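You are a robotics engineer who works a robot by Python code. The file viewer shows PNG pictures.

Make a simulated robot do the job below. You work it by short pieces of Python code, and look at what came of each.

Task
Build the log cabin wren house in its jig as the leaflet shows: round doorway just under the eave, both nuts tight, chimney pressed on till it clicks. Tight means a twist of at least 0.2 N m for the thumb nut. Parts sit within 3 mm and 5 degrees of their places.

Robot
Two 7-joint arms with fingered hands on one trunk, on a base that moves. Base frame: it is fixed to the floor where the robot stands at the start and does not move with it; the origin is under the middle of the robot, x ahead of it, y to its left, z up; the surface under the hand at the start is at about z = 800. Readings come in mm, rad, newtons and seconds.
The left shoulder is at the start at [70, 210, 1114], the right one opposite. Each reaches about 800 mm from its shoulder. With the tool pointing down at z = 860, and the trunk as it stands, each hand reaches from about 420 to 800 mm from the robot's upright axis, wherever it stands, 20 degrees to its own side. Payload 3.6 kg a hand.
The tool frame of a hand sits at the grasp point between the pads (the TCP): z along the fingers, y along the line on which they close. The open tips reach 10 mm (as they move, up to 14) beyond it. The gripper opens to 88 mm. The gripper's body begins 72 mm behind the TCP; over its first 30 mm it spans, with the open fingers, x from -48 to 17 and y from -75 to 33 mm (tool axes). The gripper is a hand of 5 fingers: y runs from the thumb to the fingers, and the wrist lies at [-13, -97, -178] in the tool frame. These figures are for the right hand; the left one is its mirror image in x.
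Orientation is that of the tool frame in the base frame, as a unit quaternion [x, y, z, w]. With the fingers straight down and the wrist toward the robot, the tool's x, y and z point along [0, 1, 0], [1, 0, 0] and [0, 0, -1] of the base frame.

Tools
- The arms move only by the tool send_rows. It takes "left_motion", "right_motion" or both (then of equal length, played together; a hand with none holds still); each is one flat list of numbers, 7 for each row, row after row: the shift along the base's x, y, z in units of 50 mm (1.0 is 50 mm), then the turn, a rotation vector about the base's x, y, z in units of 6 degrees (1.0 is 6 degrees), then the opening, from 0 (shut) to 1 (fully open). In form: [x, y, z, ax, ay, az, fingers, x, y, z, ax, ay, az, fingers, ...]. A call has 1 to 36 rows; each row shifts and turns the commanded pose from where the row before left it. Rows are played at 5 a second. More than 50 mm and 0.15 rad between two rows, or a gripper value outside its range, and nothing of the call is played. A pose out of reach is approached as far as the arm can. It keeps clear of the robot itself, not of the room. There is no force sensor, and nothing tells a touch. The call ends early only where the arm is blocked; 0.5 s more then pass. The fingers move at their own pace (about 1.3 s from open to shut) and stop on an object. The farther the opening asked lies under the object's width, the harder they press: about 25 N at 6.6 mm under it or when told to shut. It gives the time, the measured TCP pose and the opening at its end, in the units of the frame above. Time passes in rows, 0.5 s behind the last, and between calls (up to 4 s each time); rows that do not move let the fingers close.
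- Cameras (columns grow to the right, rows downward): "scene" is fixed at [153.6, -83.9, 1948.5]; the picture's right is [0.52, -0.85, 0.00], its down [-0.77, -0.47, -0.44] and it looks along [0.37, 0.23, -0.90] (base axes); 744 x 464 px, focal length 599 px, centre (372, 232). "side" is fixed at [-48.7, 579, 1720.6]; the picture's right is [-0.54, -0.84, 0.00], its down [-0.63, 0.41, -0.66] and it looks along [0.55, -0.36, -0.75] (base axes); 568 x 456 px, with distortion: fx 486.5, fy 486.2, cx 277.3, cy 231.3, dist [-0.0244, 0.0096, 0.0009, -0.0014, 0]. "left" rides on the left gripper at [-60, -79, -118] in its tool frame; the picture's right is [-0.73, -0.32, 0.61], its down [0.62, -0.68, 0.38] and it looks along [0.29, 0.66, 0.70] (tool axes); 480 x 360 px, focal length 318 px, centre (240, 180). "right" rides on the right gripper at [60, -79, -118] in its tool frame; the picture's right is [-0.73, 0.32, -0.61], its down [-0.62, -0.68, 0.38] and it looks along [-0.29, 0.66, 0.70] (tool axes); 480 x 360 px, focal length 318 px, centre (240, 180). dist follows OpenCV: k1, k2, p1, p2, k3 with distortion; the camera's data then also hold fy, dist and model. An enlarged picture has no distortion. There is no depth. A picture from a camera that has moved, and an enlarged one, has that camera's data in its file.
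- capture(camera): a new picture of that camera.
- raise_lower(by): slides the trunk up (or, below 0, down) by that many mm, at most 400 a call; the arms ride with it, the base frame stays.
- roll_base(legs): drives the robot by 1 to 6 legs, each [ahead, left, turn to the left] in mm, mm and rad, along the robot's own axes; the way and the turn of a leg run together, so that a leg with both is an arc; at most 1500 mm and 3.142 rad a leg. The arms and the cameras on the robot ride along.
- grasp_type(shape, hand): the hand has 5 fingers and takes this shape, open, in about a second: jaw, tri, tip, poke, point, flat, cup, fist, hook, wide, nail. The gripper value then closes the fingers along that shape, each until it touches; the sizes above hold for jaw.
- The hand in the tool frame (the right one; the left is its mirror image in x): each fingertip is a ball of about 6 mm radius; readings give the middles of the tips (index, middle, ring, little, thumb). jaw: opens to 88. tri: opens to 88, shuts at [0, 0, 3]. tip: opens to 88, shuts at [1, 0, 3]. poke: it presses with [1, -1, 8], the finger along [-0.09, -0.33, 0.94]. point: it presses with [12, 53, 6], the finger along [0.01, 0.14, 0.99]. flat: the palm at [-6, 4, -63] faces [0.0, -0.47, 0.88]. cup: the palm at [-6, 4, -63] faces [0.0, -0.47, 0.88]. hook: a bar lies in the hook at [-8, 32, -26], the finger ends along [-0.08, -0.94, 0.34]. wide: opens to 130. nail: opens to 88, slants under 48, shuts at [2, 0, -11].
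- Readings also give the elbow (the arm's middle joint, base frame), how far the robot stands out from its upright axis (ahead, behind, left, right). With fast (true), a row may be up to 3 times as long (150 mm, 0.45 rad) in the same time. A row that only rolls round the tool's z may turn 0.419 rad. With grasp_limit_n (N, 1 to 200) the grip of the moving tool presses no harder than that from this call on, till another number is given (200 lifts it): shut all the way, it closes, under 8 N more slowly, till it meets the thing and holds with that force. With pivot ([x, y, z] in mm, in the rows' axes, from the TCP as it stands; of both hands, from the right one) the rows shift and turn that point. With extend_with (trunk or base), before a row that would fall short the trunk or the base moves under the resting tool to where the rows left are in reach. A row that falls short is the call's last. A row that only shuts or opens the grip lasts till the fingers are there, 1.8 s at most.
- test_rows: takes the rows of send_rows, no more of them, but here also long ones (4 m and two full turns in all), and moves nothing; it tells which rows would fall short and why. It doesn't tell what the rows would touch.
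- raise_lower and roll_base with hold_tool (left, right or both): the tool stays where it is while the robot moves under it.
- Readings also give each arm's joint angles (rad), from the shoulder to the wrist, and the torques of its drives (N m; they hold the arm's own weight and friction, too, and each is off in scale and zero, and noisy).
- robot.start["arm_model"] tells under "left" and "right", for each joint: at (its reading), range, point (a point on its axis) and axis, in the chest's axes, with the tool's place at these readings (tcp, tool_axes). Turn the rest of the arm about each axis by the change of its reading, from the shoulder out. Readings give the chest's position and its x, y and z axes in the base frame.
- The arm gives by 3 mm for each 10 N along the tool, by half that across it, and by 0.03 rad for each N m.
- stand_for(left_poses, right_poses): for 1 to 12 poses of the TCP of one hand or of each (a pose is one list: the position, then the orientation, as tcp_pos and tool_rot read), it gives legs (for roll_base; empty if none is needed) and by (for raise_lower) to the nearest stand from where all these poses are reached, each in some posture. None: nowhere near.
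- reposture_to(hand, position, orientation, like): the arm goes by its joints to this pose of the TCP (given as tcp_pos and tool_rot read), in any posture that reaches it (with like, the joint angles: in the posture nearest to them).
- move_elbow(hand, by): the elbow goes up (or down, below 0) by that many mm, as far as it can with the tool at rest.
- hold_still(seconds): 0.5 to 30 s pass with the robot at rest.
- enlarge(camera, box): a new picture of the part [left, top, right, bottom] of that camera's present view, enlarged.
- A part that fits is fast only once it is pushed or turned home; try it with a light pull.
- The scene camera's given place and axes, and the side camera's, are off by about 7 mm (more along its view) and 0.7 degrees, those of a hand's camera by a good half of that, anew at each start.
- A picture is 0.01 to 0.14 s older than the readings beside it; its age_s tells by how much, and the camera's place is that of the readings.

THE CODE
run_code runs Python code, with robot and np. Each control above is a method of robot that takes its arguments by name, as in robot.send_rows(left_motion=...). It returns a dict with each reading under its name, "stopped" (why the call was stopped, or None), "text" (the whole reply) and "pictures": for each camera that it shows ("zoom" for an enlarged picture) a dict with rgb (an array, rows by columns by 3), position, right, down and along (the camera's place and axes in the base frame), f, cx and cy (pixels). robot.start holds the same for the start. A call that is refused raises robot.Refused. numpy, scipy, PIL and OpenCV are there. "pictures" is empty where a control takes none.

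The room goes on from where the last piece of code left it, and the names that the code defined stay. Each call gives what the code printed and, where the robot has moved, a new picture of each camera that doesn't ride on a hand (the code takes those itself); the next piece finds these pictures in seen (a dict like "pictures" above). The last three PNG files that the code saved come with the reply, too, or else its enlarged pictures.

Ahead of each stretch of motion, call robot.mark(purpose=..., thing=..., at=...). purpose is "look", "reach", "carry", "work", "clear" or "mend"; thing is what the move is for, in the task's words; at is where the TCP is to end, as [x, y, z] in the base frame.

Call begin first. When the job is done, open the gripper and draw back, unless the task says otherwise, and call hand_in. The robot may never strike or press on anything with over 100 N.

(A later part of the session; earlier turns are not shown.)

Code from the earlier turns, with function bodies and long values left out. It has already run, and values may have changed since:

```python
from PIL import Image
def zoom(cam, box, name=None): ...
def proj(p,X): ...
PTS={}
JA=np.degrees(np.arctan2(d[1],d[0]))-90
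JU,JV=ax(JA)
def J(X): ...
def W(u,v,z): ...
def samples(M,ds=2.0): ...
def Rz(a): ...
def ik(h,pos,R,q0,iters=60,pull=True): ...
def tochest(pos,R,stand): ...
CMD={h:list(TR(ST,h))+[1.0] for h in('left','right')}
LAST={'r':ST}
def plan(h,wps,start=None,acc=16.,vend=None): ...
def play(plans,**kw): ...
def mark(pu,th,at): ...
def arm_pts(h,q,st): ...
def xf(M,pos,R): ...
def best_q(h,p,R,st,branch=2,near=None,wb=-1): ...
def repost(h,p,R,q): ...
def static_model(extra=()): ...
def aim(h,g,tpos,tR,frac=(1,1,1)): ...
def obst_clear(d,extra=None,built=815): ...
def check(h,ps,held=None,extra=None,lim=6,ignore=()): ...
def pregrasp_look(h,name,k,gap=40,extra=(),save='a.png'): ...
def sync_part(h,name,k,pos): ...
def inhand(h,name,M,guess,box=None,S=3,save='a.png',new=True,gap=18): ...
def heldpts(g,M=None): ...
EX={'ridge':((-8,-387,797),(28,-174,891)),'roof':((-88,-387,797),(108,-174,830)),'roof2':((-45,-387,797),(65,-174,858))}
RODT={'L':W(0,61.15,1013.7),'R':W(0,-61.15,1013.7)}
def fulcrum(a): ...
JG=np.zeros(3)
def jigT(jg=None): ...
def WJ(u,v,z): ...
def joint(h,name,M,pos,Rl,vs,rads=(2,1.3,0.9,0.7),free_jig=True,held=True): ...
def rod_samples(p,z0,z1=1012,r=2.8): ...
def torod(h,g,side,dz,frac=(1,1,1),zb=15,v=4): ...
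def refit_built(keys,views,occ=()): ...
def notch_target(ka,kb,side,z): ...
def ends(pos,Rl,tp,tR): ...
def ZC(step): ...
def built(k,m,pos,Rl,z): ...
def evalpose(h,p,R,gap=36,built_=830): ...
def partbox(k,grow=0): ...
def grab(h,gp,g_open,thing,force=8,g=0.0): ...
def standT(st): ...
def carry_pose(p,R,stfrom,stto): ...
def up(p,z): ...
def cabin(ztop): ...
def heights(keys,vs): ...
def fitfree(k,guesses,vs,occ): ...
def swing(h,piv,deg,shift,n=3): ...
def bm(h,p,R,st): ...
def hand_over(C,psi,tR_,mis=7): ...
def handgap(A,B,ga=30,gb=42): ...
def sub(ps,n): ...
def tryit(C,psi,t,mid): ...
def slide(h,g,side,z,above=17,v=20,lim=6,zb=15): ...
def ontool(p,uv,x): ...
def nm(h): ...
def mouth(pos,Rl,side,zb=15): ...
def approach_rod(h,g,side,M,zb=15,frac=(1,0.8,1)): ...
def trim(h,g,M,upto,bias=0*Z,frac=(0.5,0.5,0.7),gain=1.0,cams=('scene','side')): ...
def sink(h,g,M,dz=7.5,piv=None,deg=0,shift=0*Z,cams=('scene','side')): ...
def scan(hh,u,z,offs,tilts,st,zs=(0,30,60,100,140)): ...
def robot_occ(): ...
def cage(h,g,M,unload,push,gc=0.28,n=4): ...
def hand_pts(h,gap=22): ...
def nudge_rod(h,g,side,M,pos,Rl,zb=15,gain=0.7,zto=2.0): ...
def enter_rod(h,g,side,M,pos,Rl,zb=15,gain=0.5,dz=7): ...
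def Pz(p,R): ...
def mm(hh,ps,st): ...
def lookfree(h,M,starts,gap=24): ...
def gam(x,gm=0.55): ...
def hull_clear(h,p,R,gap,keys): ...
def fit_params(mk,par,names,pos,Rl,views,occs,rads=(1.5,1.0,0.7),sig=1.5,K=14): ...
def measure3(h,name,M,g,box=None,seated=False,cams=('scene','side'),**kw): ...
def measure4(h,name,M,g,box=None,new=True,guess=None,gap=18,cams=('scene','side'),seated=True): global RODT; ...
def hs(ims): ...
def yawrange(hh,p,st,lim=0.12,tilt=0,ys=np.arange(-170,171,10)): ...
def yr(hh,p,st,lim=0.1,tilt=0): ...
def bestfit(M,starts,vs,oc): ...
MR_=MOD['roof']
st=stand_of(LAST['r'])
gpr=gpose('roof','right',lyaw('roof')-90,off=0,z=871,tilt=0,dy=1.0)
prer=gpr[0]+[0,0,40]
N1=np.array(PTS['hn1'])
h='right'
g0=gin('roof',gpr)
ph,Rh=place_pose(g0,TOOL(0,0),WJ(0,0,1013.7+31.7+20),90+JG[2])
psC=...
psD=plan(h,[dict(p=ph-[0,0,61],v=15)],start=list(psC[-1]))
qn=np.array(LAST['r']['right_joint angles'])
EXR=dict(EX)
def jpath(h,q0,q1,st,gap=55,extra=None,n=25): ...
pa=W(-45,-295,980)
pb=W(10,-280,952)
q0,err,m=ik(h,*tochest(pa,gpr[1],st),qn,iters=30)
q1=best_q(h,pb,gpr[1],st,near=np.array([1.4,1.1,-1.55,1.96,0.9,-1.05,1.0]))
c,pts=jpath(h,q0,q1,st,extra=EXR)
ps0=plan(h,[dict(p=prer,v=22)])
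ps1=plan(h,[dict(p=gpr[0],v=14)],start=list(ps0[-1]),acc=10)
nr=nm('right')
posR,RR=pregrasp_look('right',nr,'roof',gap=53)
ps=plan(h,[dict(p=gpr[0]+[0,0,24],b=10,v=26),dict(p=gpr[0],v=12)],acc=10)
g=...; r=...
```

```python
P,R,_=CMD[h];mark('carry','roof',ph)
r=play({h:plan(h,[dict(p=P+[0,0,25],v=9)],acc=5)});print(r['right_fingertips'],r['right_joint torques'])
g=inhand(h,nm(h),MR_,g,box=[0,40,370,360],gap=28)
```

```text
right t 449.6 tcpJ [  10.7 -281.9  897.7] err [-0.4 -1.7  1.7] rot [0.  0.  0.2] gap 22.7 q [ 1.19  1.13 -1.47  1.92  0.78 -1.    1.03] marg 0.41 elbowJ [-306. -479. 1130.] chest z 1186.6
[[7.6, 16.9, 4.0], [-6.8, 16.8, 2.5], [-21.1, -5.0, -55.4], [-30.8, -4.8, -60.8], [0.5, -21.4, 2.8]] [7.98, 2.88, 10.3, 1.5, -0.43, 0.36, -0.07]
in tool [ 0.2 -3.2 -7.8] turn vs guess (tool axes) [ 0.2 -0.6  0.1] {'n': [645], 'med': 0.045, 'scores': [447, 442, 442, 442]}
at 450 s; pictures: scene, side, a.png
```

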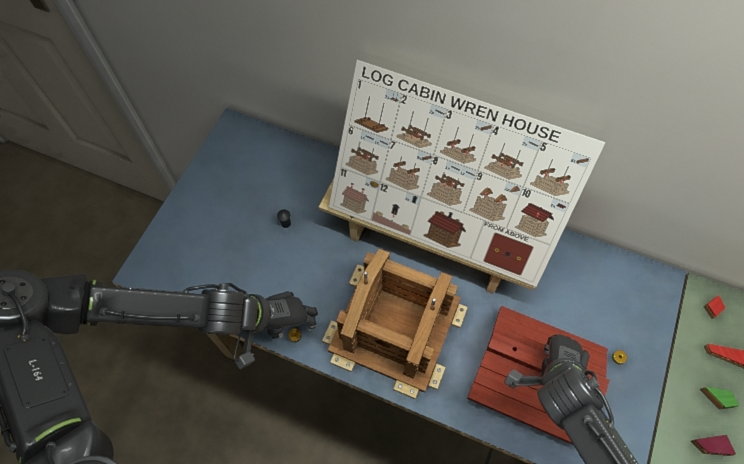

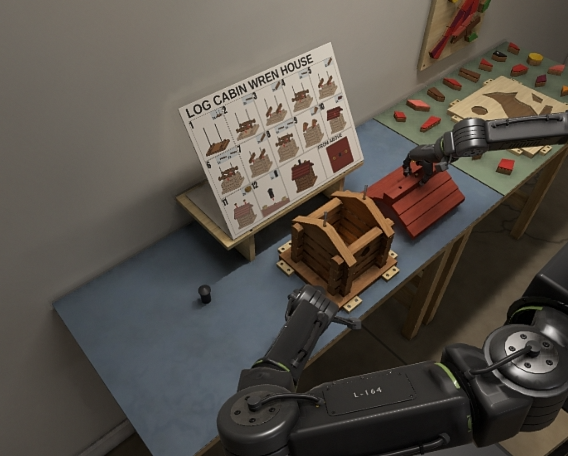

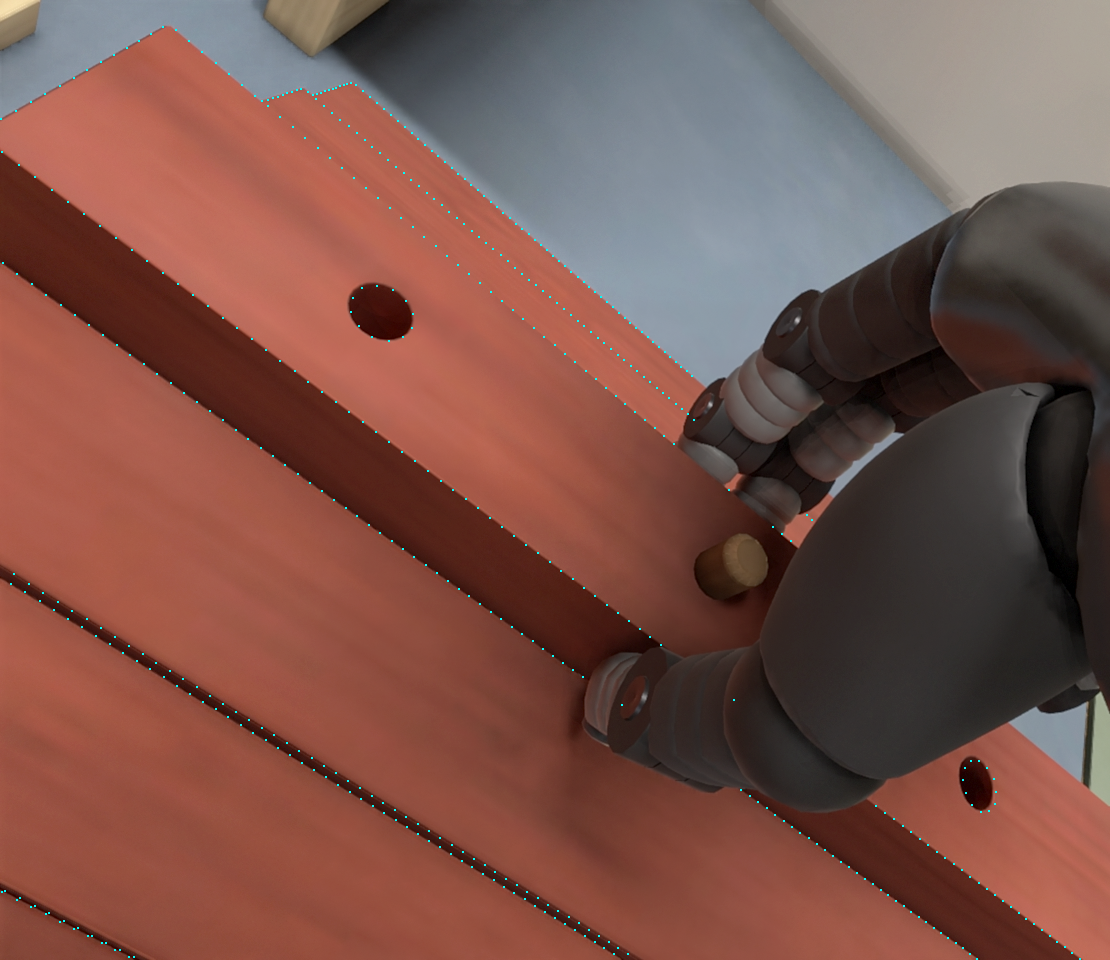

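```python
P,R,_=CMD[h]
tRr=Rz(JA+JG[2]+90);ph,Rh=aim(h,g,WJ(0,0,1013.7+31.7+20),tRr,frac=(0.7,0.7,1))
psC=plan(h,[dict(p=W(8,-268,1010),b=40,v=24),dict(p=W(2,-200,1072),b=50,v=30),dict(p=ph+[0,0,12]-30*JV,R=Rh,b=25,v=30),dict(p=ph,v=14)],acc=8)
Xs=np.vstack([samples(xf(static_model(),*jigT()[::-1]),6)[0]]+[np.array([RODT[s]-[0,0,d] for d in range(0,50,3)]) for s in 'LR'])
def roof_clear(p_,R_):
    S_=xf(MR_,p_+R_@g[0],R_@g[1]);return min((Xs@e[:,:3].T+e[:,3]).max(1).min() for e in S_['H'])
print([round(roof_clear(p_,R_)) for p_,R_,_ in psC])
ok=check(h,psC,held=heldpts(g,MR_),ignore=('rodL_log','rodR_log'))
if ok and min(roof_clear(p_,R_) for p_,R_,_ in psC)>14:
    mark('carry','roof',ph);play({h:psC})
    pos,Rl,g=measure4(h,nm(h),MR_,g,gap=28)
    def roofreport(pos,Rl):
        if Rl[:,0]@JV<0: Rl=Rl@Rz(180)
        for s,sg in (('L',1),('R',-1)):
            d=Rz(JA).T@(pos+Rl@[sg*61.1,0,-31.7]-RODT[s]);print('   hole',s,'mouth off rod tip',d.round(1),end='')
        a=Rz(JA).T@Rl[:,2];print('  lean u,v',np.degrees(a[:2]).round(1))
    roofreport(pos,Rl)
```

```text
[74, 73, 71, 69, 69, 71, 58, 41, 43, 30, 33, 33, 33, 32, 31, 29, 25, 21, 20]
19 rows; every row is in reach ; near {'shelf': (27, 'log'), 'leaf': (33, 'log'), 'rodL_log': (-30, 'log'), 'rodR_log': (-30, 'log')} margin 0.22
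right t 454.4 tcpJ [   2.8   -0.7 1061.1] err [ 0.3 -1.1  3.5] rot [-0.09  0.22  0.06] gap 22.6 q [ 2.03  0.32 -1.92  1.83  1.27 -1.22  1.59] marg 0.19 elbowJ [-180. -285. 1313.] chest z 1186.4
in tool [-0.6 -3.4 -7.8] turn [ 0.1 -0.1 -1.1] 0.059 | fixed views shift [0.8 2.  0.4] [-0.05 -0.2  -0.07] {'n': [636, 1083], 'med': 0.15} [2116, 2117, 2117, 2118]
  joint: plate [-0.82  0.57 -0.15] cam rot [0.09 0.17 0.08] 0log:490/0.06 1log:797/0.17 1jig:452/0.17 2log:1356/0.13 2jig:641/0.11
  joint moves part by [ 0. -0.  0.]
   hole L mouth off rod tip [-0.4  0.9 20. ]   hole R mouth off rod tip [ 1.8  1.  20.7]  lean u,v [0.1 0.3]
at 454 s; pictures: scene, side, a.png, b.png
```

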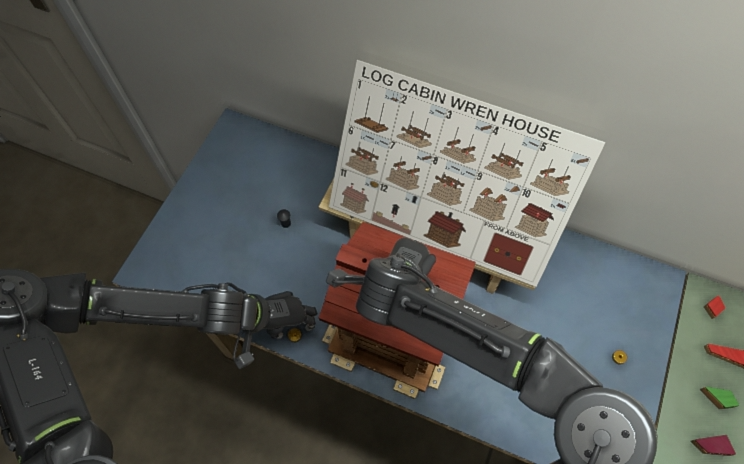

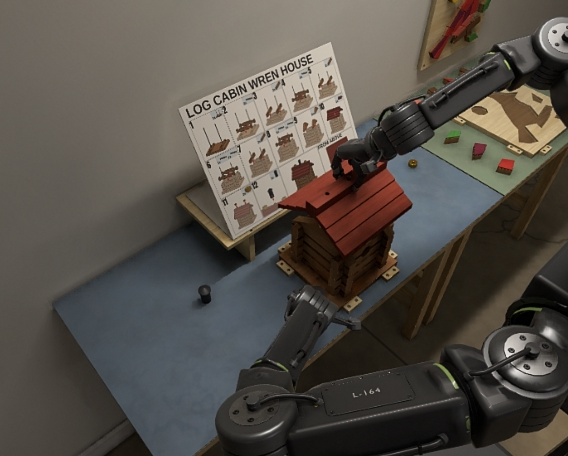

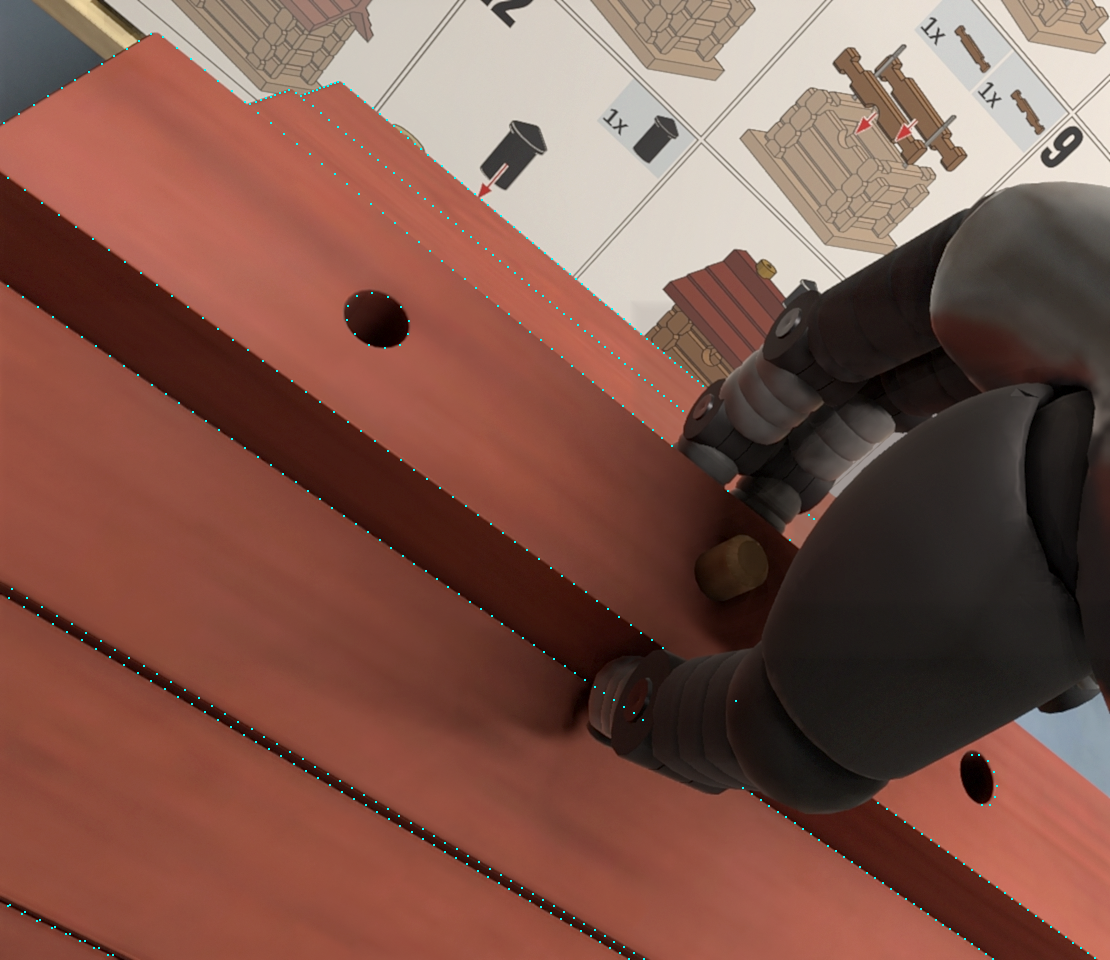

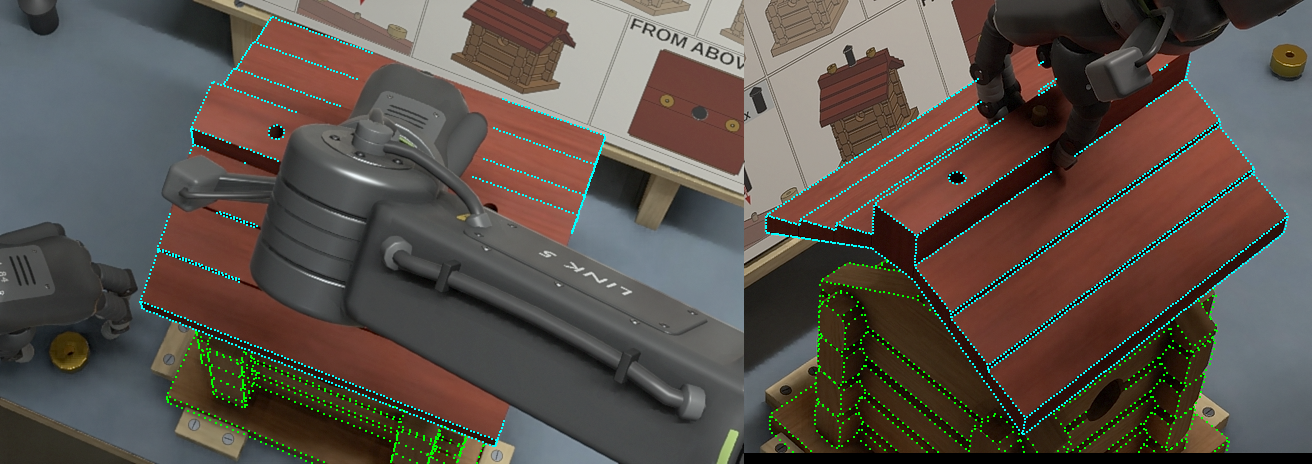

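```python
def roof_to(dz,gain=0.85,frac=(0.7,0.7,0.9),v=4):
    global pos,Rl,g
    P=CMD[h][0];tRr=Rz(JA+JG[2]+90);c=(RODT['L']+RODT['R'])/2
    p,R2=aim(h,g,np.zeros(3),tRr,frac);a=(R2@g[1])[:,2];p=p+c+[0,0,dz]+31.7*a
    m0=pos-31.7*Rl[:,2];p[:2]+=(1-gain)*(m0-c)[:2];print((Rz(JA).T@(p-P)).round(1));d=P[2]-p[2]
    play({h:plan(h,([dict(p=p+[0,0,d*0.4],R=R2,v=v+1)] if d>5 else [])+[dict(p=p,R=R2,v=v)],acc=4)})
    pos,Rl,g=measure4(h,nm(h),MR_,g,gap=28);roofreport(pos,Rl)
roof_to(3.0)
```

```text
[ -0.6  -1.  -17.3]
right t 455.8 tcpJ [   1.1   -1.7 1042.3] err [-1.3 -3.2  1.9] rot [-0.17  0.11  0.09] gap 22.5 q [ 2.    0.32 -1.94  1.84  1.23 -1.22  1.64] marg 0.20 elbowJ [-178. -285. 1302.] chest z 1186.4
in tool [-0.2 -3.4 -7.4] turn [0.4 0.4 1.3] 0.056 | fixed views shift [ 0.2 -1.5  0.3] [-0.13 -0.25 -0.02] {'n': [626, 1085], 'med': 0.147} [2092, 2092, 2092, 2093]
  joint: plate [-0.78  0.55 -0.17] cam rot [0.15 0.21 0.01] 0log:483/0.06 1log:790/0.17 1jig:365/0.15 2log:1353/0.13 2jig:686/0.11
  joint moves part by [-0. -0.  0.]
   hole L mouth off rod tip [ 1.  -0.8  3. ]   hole R mouth off rod tip [-1.4 -0.6  2.5]  lean u,v [ 0.1 -0.2]
at 456 s; pictures: scene, side, a.png, b.png
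```

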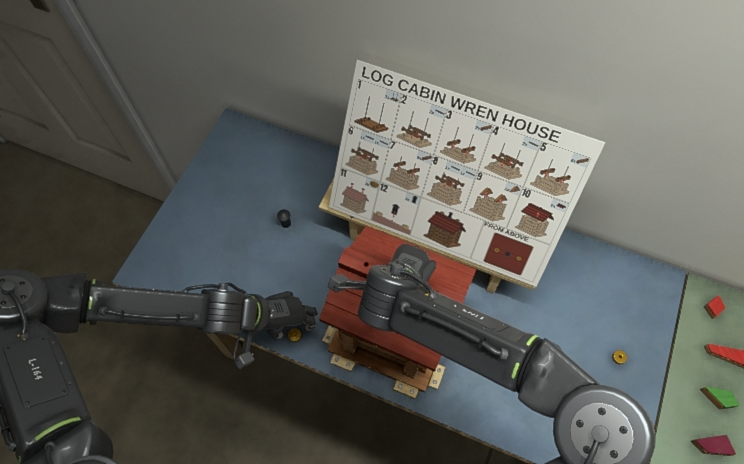

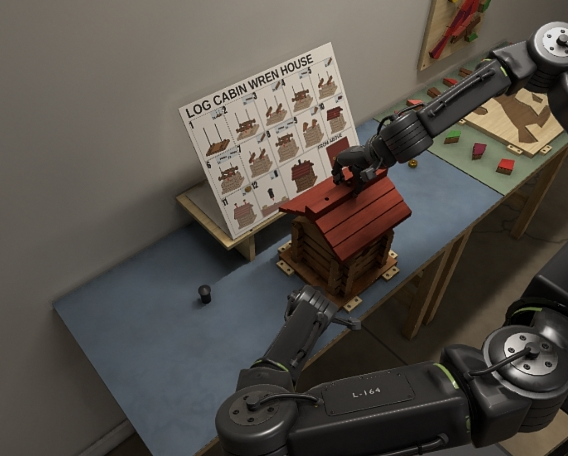

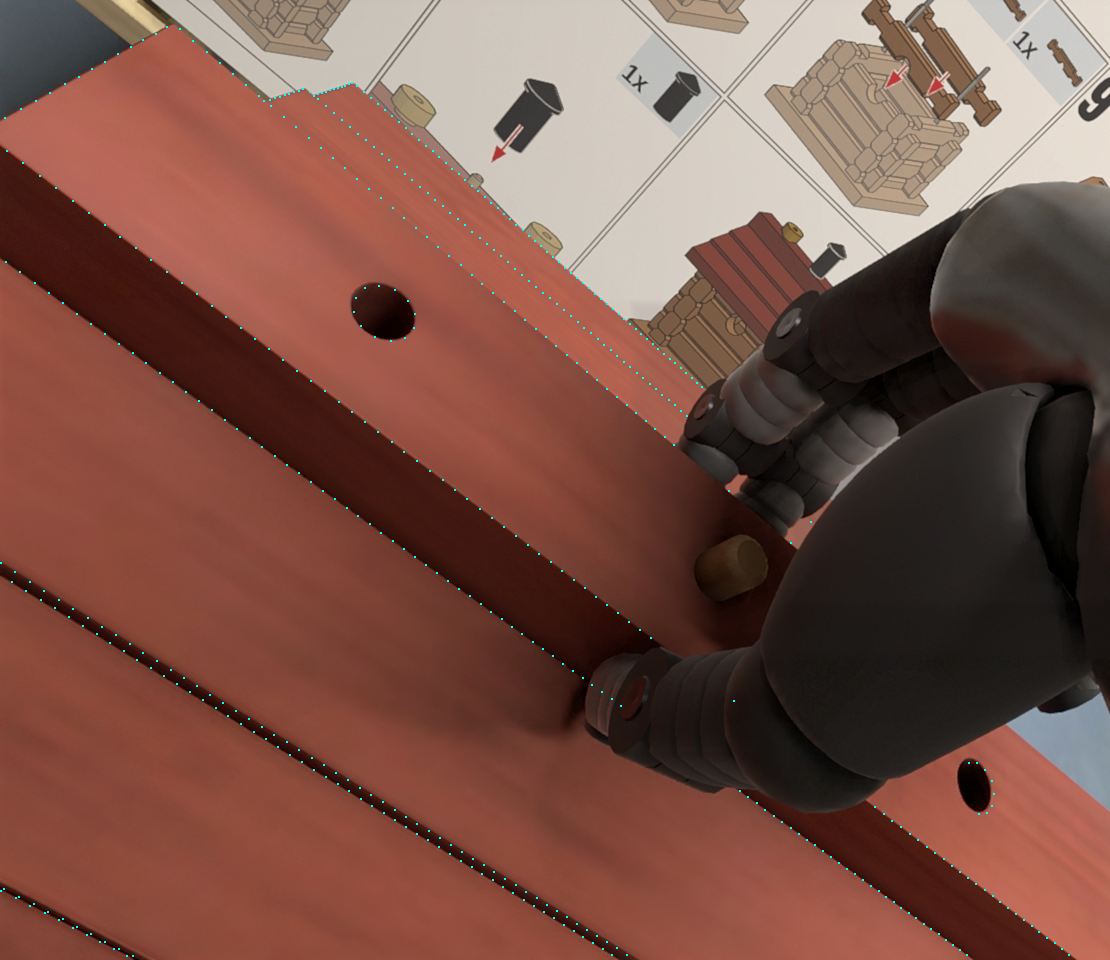

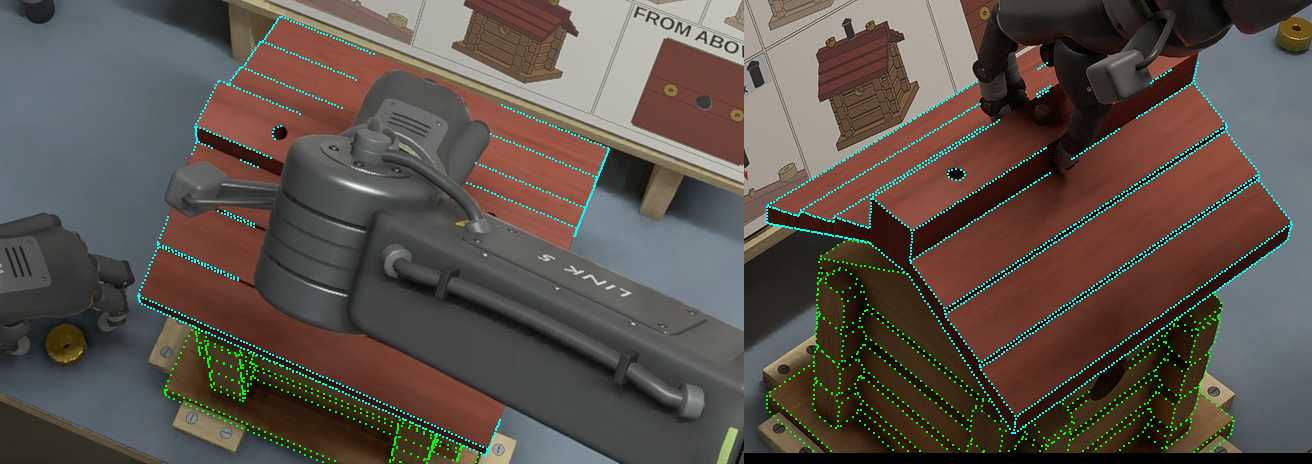

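```python
P,R,gg=CMD[h];piv=np.array([pos[0],pos[1],P[2]]);T=Rz(0.65);P1=piv+T@(P-piv)+0.5*JV+0.15*JU-[0,0,0.8]
play({h:[(P1,T@R,gg)]+plan(h,[dict(p=P1-[0,0,7.5],v=3)],start=[P1,T@R,gg],acc=5)});print(LAST['r']['right_joint torques'])
pos,Rl,g=measure4(h,nm(h),MR_,g,gap=28);roofreport(pos,Rl)
```

```text
right t 457.2 tcpJ [   0.7   -1.2 1034.1] err [-1.6 -1.8  2.1] rot [-0.17  0.1  -0.08] gap 22.5 q [ 1.99  0.32 -1.96  1.85  1.21 -1.2   1.65] marg 0.22 elbowJ [-179. -287. 1299.] chest z 1187.0
[9.76, -0.05, 8.88, -3.45, -0.74, -0.06, -0.08]
in tool [-0.6 -3.7 -7.4] turn [0.3 0.1 0.1] 0.055 | fixed views shift [-0.1  0.3  1.3] [-0.17 -0.27 -0.01] {'n': [641, 1077], 'med': 0.136} [2141, 2142, 2142, 2142]
  joint: plate [-0.78  0.6  -0.17] cam rot [ 0.14  0.26 -0.03] 0log:486/0.06 1log:805/0.13 1jig:364/0.16 2log:1346/0.13 2jig:678/0.12
  joint moves part by [0. 0. 0.]
   hole L mouth off rod tip [-0.2 -0.4 -4.6]   hole R mouth off rod tip [-1.6 -0.2 -4.8]  lean u,v [ 0.2 -0.1]
at 457 s; pictures: scene, side, a.png, b.png
```

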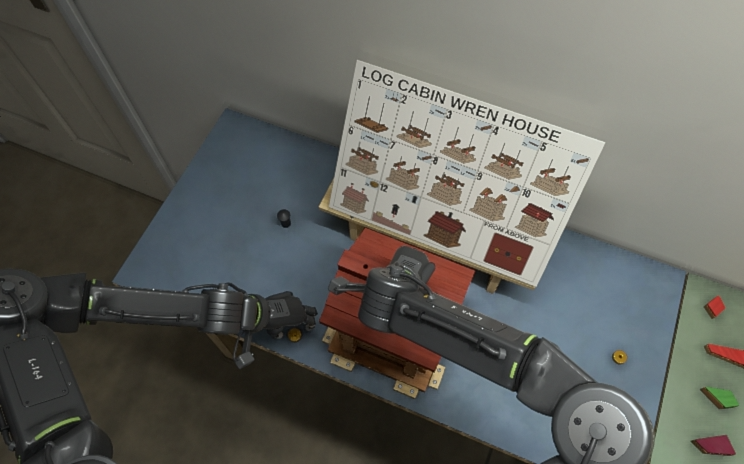

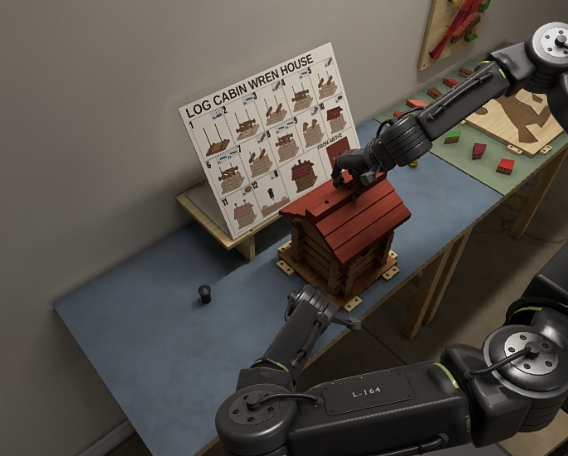

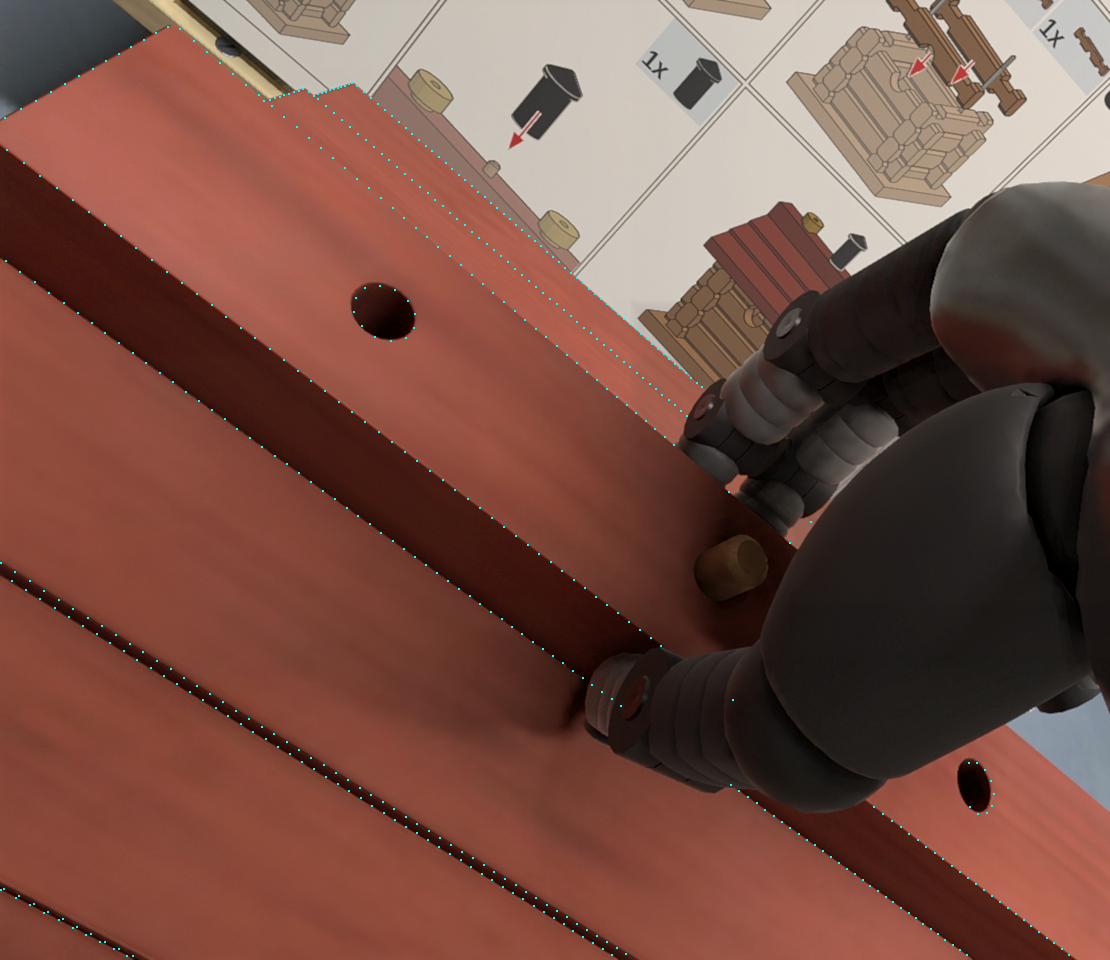

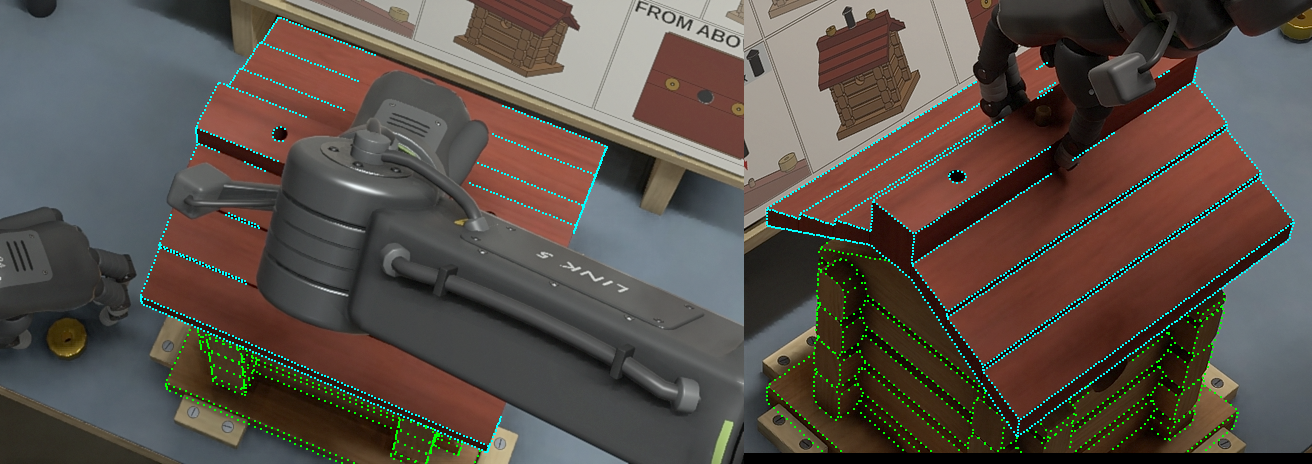

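```python
P,R,gg=CMD[h];piv=np.array([pos[0],pos[1],P[2]]);T=Rz(0.4);P1=piv+T@(P-piv)+0.3*JV+0.8*JU
play({h:plan(h,[dict(p=P1-[0,0,6],R=T@R,v=4),dict(p=P1-[0,0,18],v=6)],acc=4)});print(LAST['r']['right_joint torques'])
pos,Rl,g=measure4(h,nm(h),MR_,g,gap=28);roofreport(pos,Rl);print(J(pos))
```

```text
right t 458.6 tcpJ [   2.4   -2.8 1016.1] err [-0.  -4.2  1.2] rot [-0.16  0.26  0.1 ] gap 22.5 q [ 1.96  0.31 -1.98  1.84  1.17 -1.18  1.67] marg 0.23 elbowJ [-172. -286. 1292.] chest z 1187.0
[9.92, 0.38, 8.63, -3.25, -0.76, -0.01, -0.07]
in tool [-0.7 -3.6 -7.4] turn [ 0.5  0.1 -1. ] 0.06 | fixed views shift [ 0.9 -0.8  0.8] [-0.22 -0.3  -0.04] {'n': [635, 1064], 'med': 0.135} [2116, 2117, 2117, 2117]
  joint: plate [-0.73  0.59 -0.15] cam rot [ 0.12  0.3  -0.03] 0log:488/0.07 1log:804/0.13 1jig:304/0.14 2log:1330/0.14 2jig:692/0.12
  joint moves part by [ 0. -0. -0.]
   hole L mouth off rod tip [ -0.5  -0.8 -22.3]   hole R mouth off rod tip [  1.   -0.7 -22.3]  lean u,v [0.4 0. ]
[  -0.273   -0.202 1023.083]
at 459 s; pictures: scene, side, a.png, b.png
```

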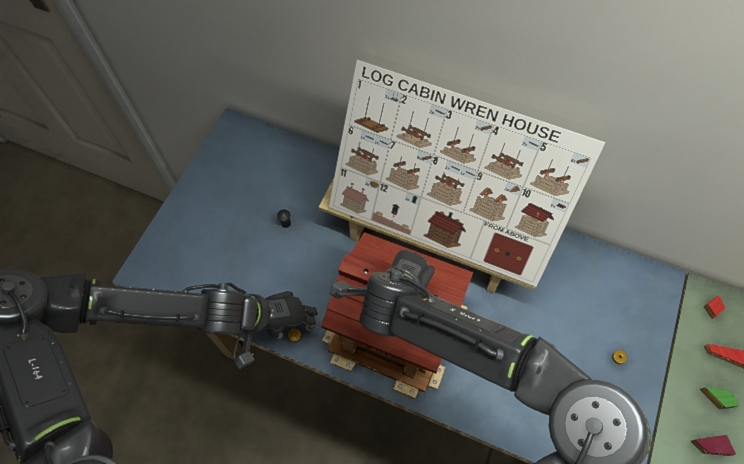

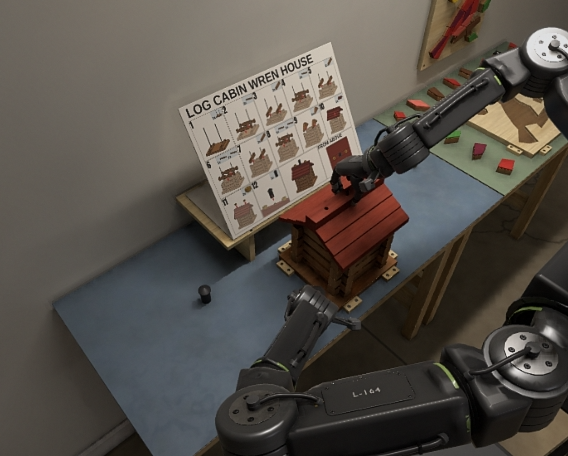

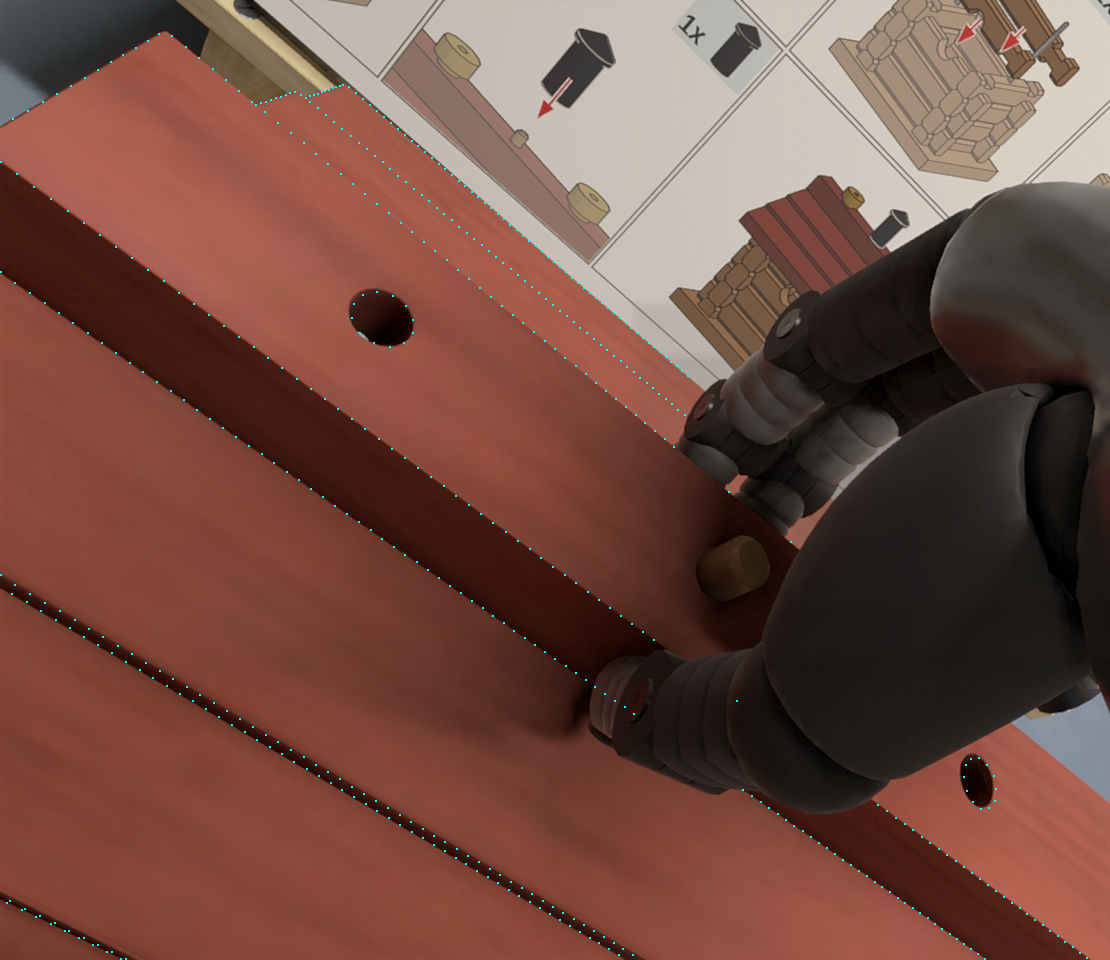

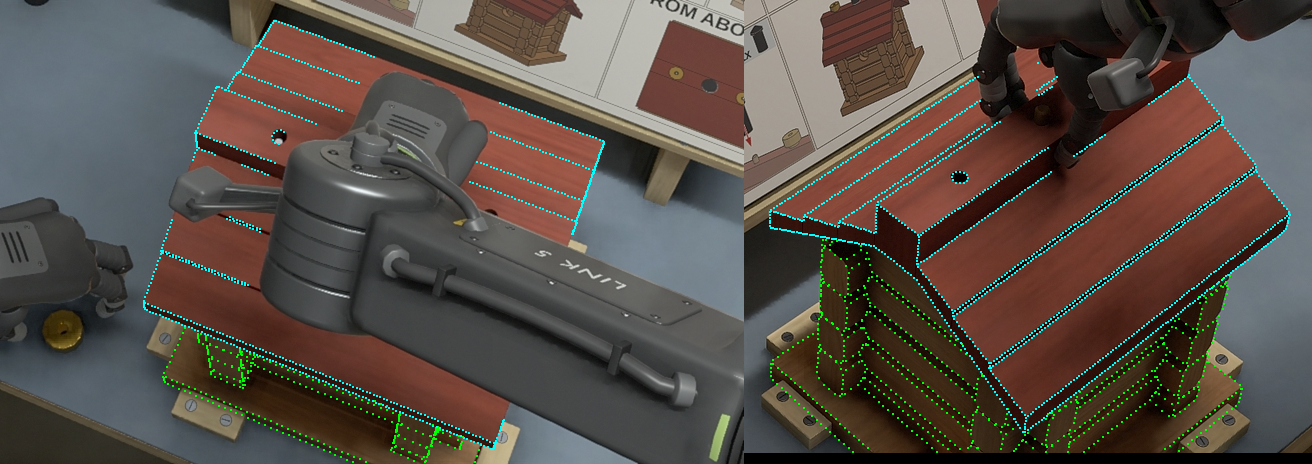

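```python
import inspect
h='right'
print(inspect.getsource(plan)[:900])
P=CMD[h][0].copy()
tq0=np.array(LAST['r']['right_joint torques'])
mark('carry','roof',P-[0,0,19.5])
r=play({h:plan(h,[dict(p=P-[0,0,19.5]+0.4*JV,v=6)],acc=4)})
print(np.array(r['right_joint torques'])-tq0)
pos,Rl,g=measure4(h,nm(h),MR_,g,gap=28); roofreport(pos,Rl); print(J(pos))
```

```text
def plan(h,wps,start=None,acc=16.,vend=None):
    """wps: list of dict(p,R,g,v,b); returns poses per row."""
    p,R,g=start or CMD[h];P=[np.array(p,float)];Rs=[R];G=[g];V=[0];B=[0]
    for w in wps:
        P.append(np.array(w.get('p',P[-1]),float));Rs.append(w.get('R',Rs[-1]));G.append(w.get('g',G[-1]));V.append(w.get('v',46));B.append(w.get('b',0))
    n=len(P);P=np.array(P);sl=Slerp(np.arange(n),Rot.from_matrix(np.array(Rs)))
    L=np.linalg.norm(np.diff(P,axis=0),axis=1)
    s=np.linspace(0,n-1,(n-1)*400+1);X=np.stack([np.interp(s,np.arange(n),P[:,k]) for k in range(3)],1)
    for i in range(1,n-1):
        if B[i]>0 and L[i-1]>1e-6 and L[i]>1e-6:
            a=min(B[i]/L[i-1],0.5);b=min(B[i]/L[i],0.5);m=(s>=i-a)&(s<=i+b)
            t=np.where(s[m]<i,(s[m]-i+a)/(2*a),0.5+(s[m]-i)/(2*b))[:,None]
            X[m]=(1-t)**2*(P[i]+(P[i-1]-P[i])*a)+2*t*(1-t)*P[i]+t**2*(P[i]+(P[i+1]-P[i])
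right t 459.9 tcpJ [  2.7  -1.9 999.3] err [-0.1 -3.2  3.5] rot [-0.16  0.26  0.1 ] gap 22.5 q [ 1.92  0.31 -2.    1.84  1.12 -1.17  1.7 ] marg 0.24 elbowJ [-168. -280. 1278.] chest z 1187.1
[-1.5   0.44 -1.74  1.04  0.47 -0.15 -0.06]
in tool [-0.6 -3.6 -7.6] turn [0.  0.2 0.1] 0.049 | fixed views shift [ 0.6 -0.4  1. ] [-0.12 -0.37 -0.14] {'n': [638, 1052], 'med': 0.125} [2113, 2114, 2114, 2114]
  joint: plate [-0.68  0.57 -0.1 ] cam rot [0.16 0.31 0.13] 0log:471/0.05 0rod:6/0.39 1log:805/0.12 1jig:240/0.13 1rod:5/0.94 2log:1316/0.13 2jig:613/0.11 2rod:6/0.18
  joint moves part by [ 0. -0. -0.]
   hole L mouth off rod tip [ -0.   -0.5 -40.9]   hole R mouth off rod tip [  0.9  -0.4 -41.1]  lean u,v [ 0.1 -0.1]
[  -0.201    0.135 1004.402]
at 460 s; pictures: scene, side, a.png, b.png
```

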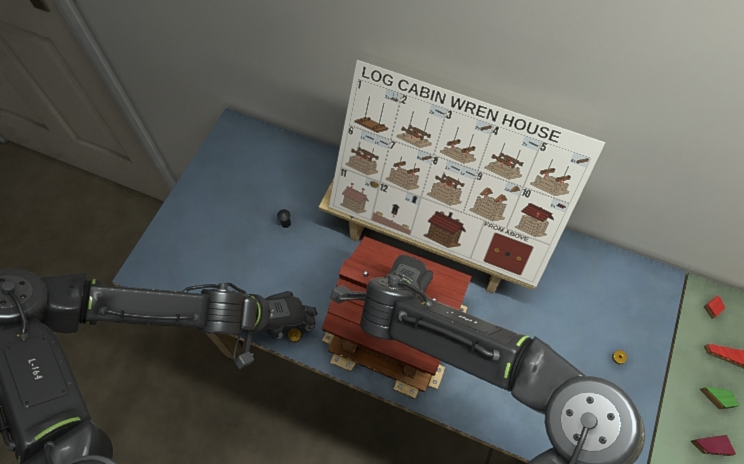

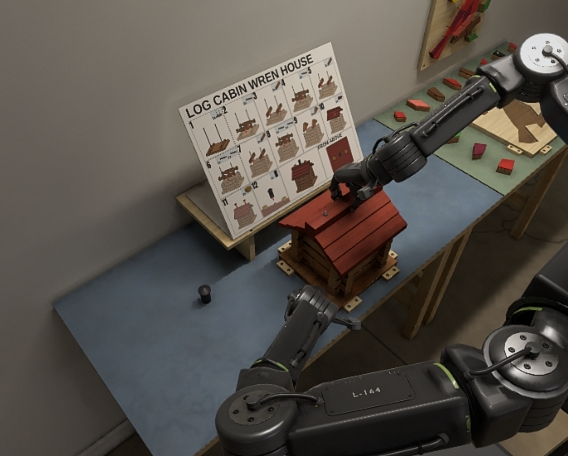

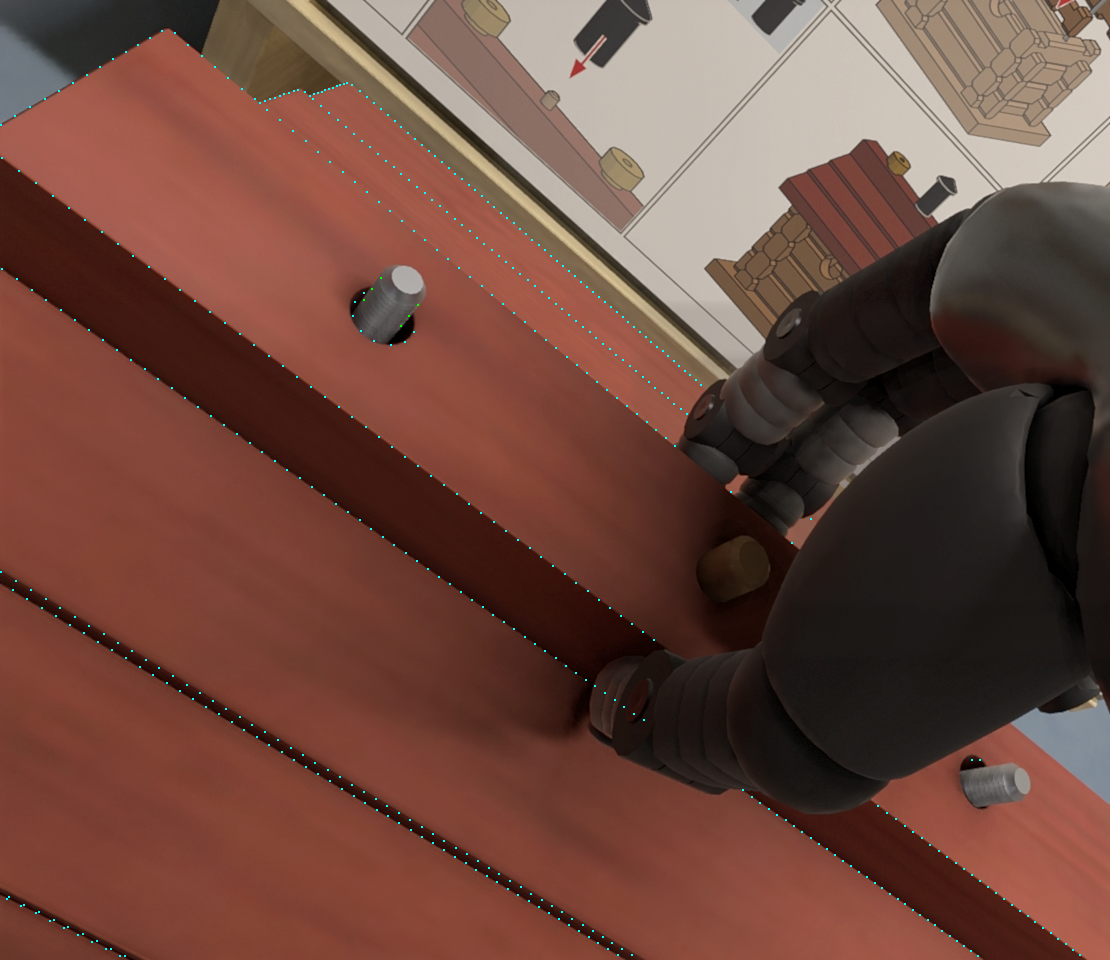

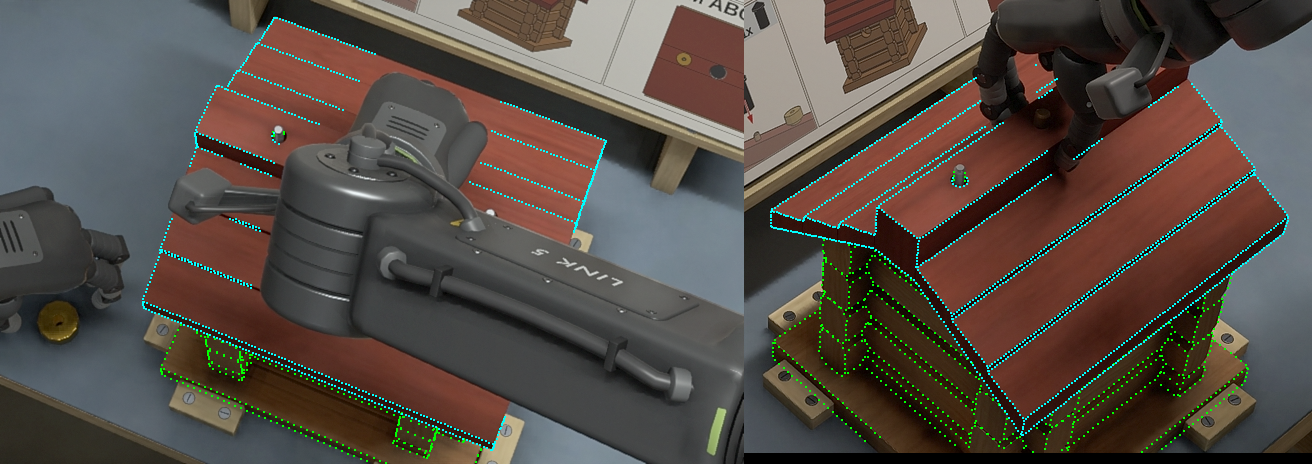

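```python
p=robot.capture(camera='left')['pictures']['left'];Image.fromarray(p['rgb']).resize((960,720)).save('a.png')
print(proj(p,np.array([W(*N1[:2],805)]) if len(N1)==2 else np.array([N1])),N1,PTS['hn2'])
```

```text
[[283.248 261.228]] [364.025 222.151 812.012] [ 650.957 -335.049  812.028]
at 460 s; pictures: a.png
```

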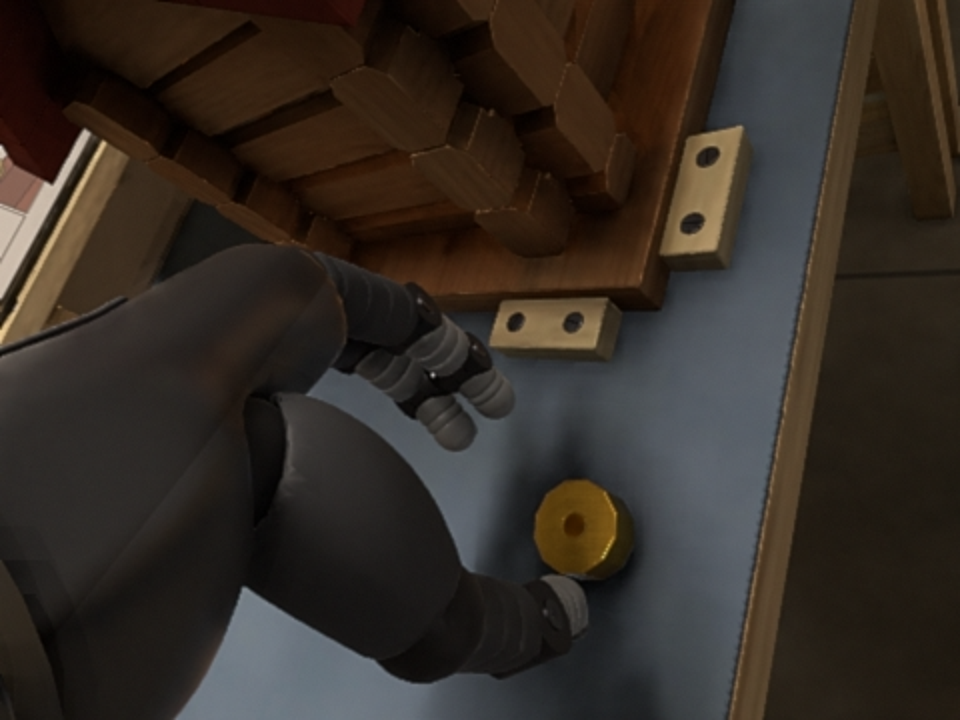

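```python
p=zoom('left',[252,232,332,292]);Image.fromarray(gam(p['rgb']) if callable(gam) else p['rgb']).resize((960,720),Image.BICUBIC).save('a.png');ZN1=p
print(p['rgb'].shape,p['f'])
q=zoom('right',[110,35,250,130]);Image.fromarray(q['rgb']).resize((1000,680),Image.BICUBIC).save('b.png')
q=zoom('right',[100,110,160,165]);Image.fromarray(q['rgb']).resize((900,825),Image.BICUBIC).save('c.png')
```

```text
(360, 480, 3) 1907.0
at 460 s; pictures: a.png, b.png, c.png
```

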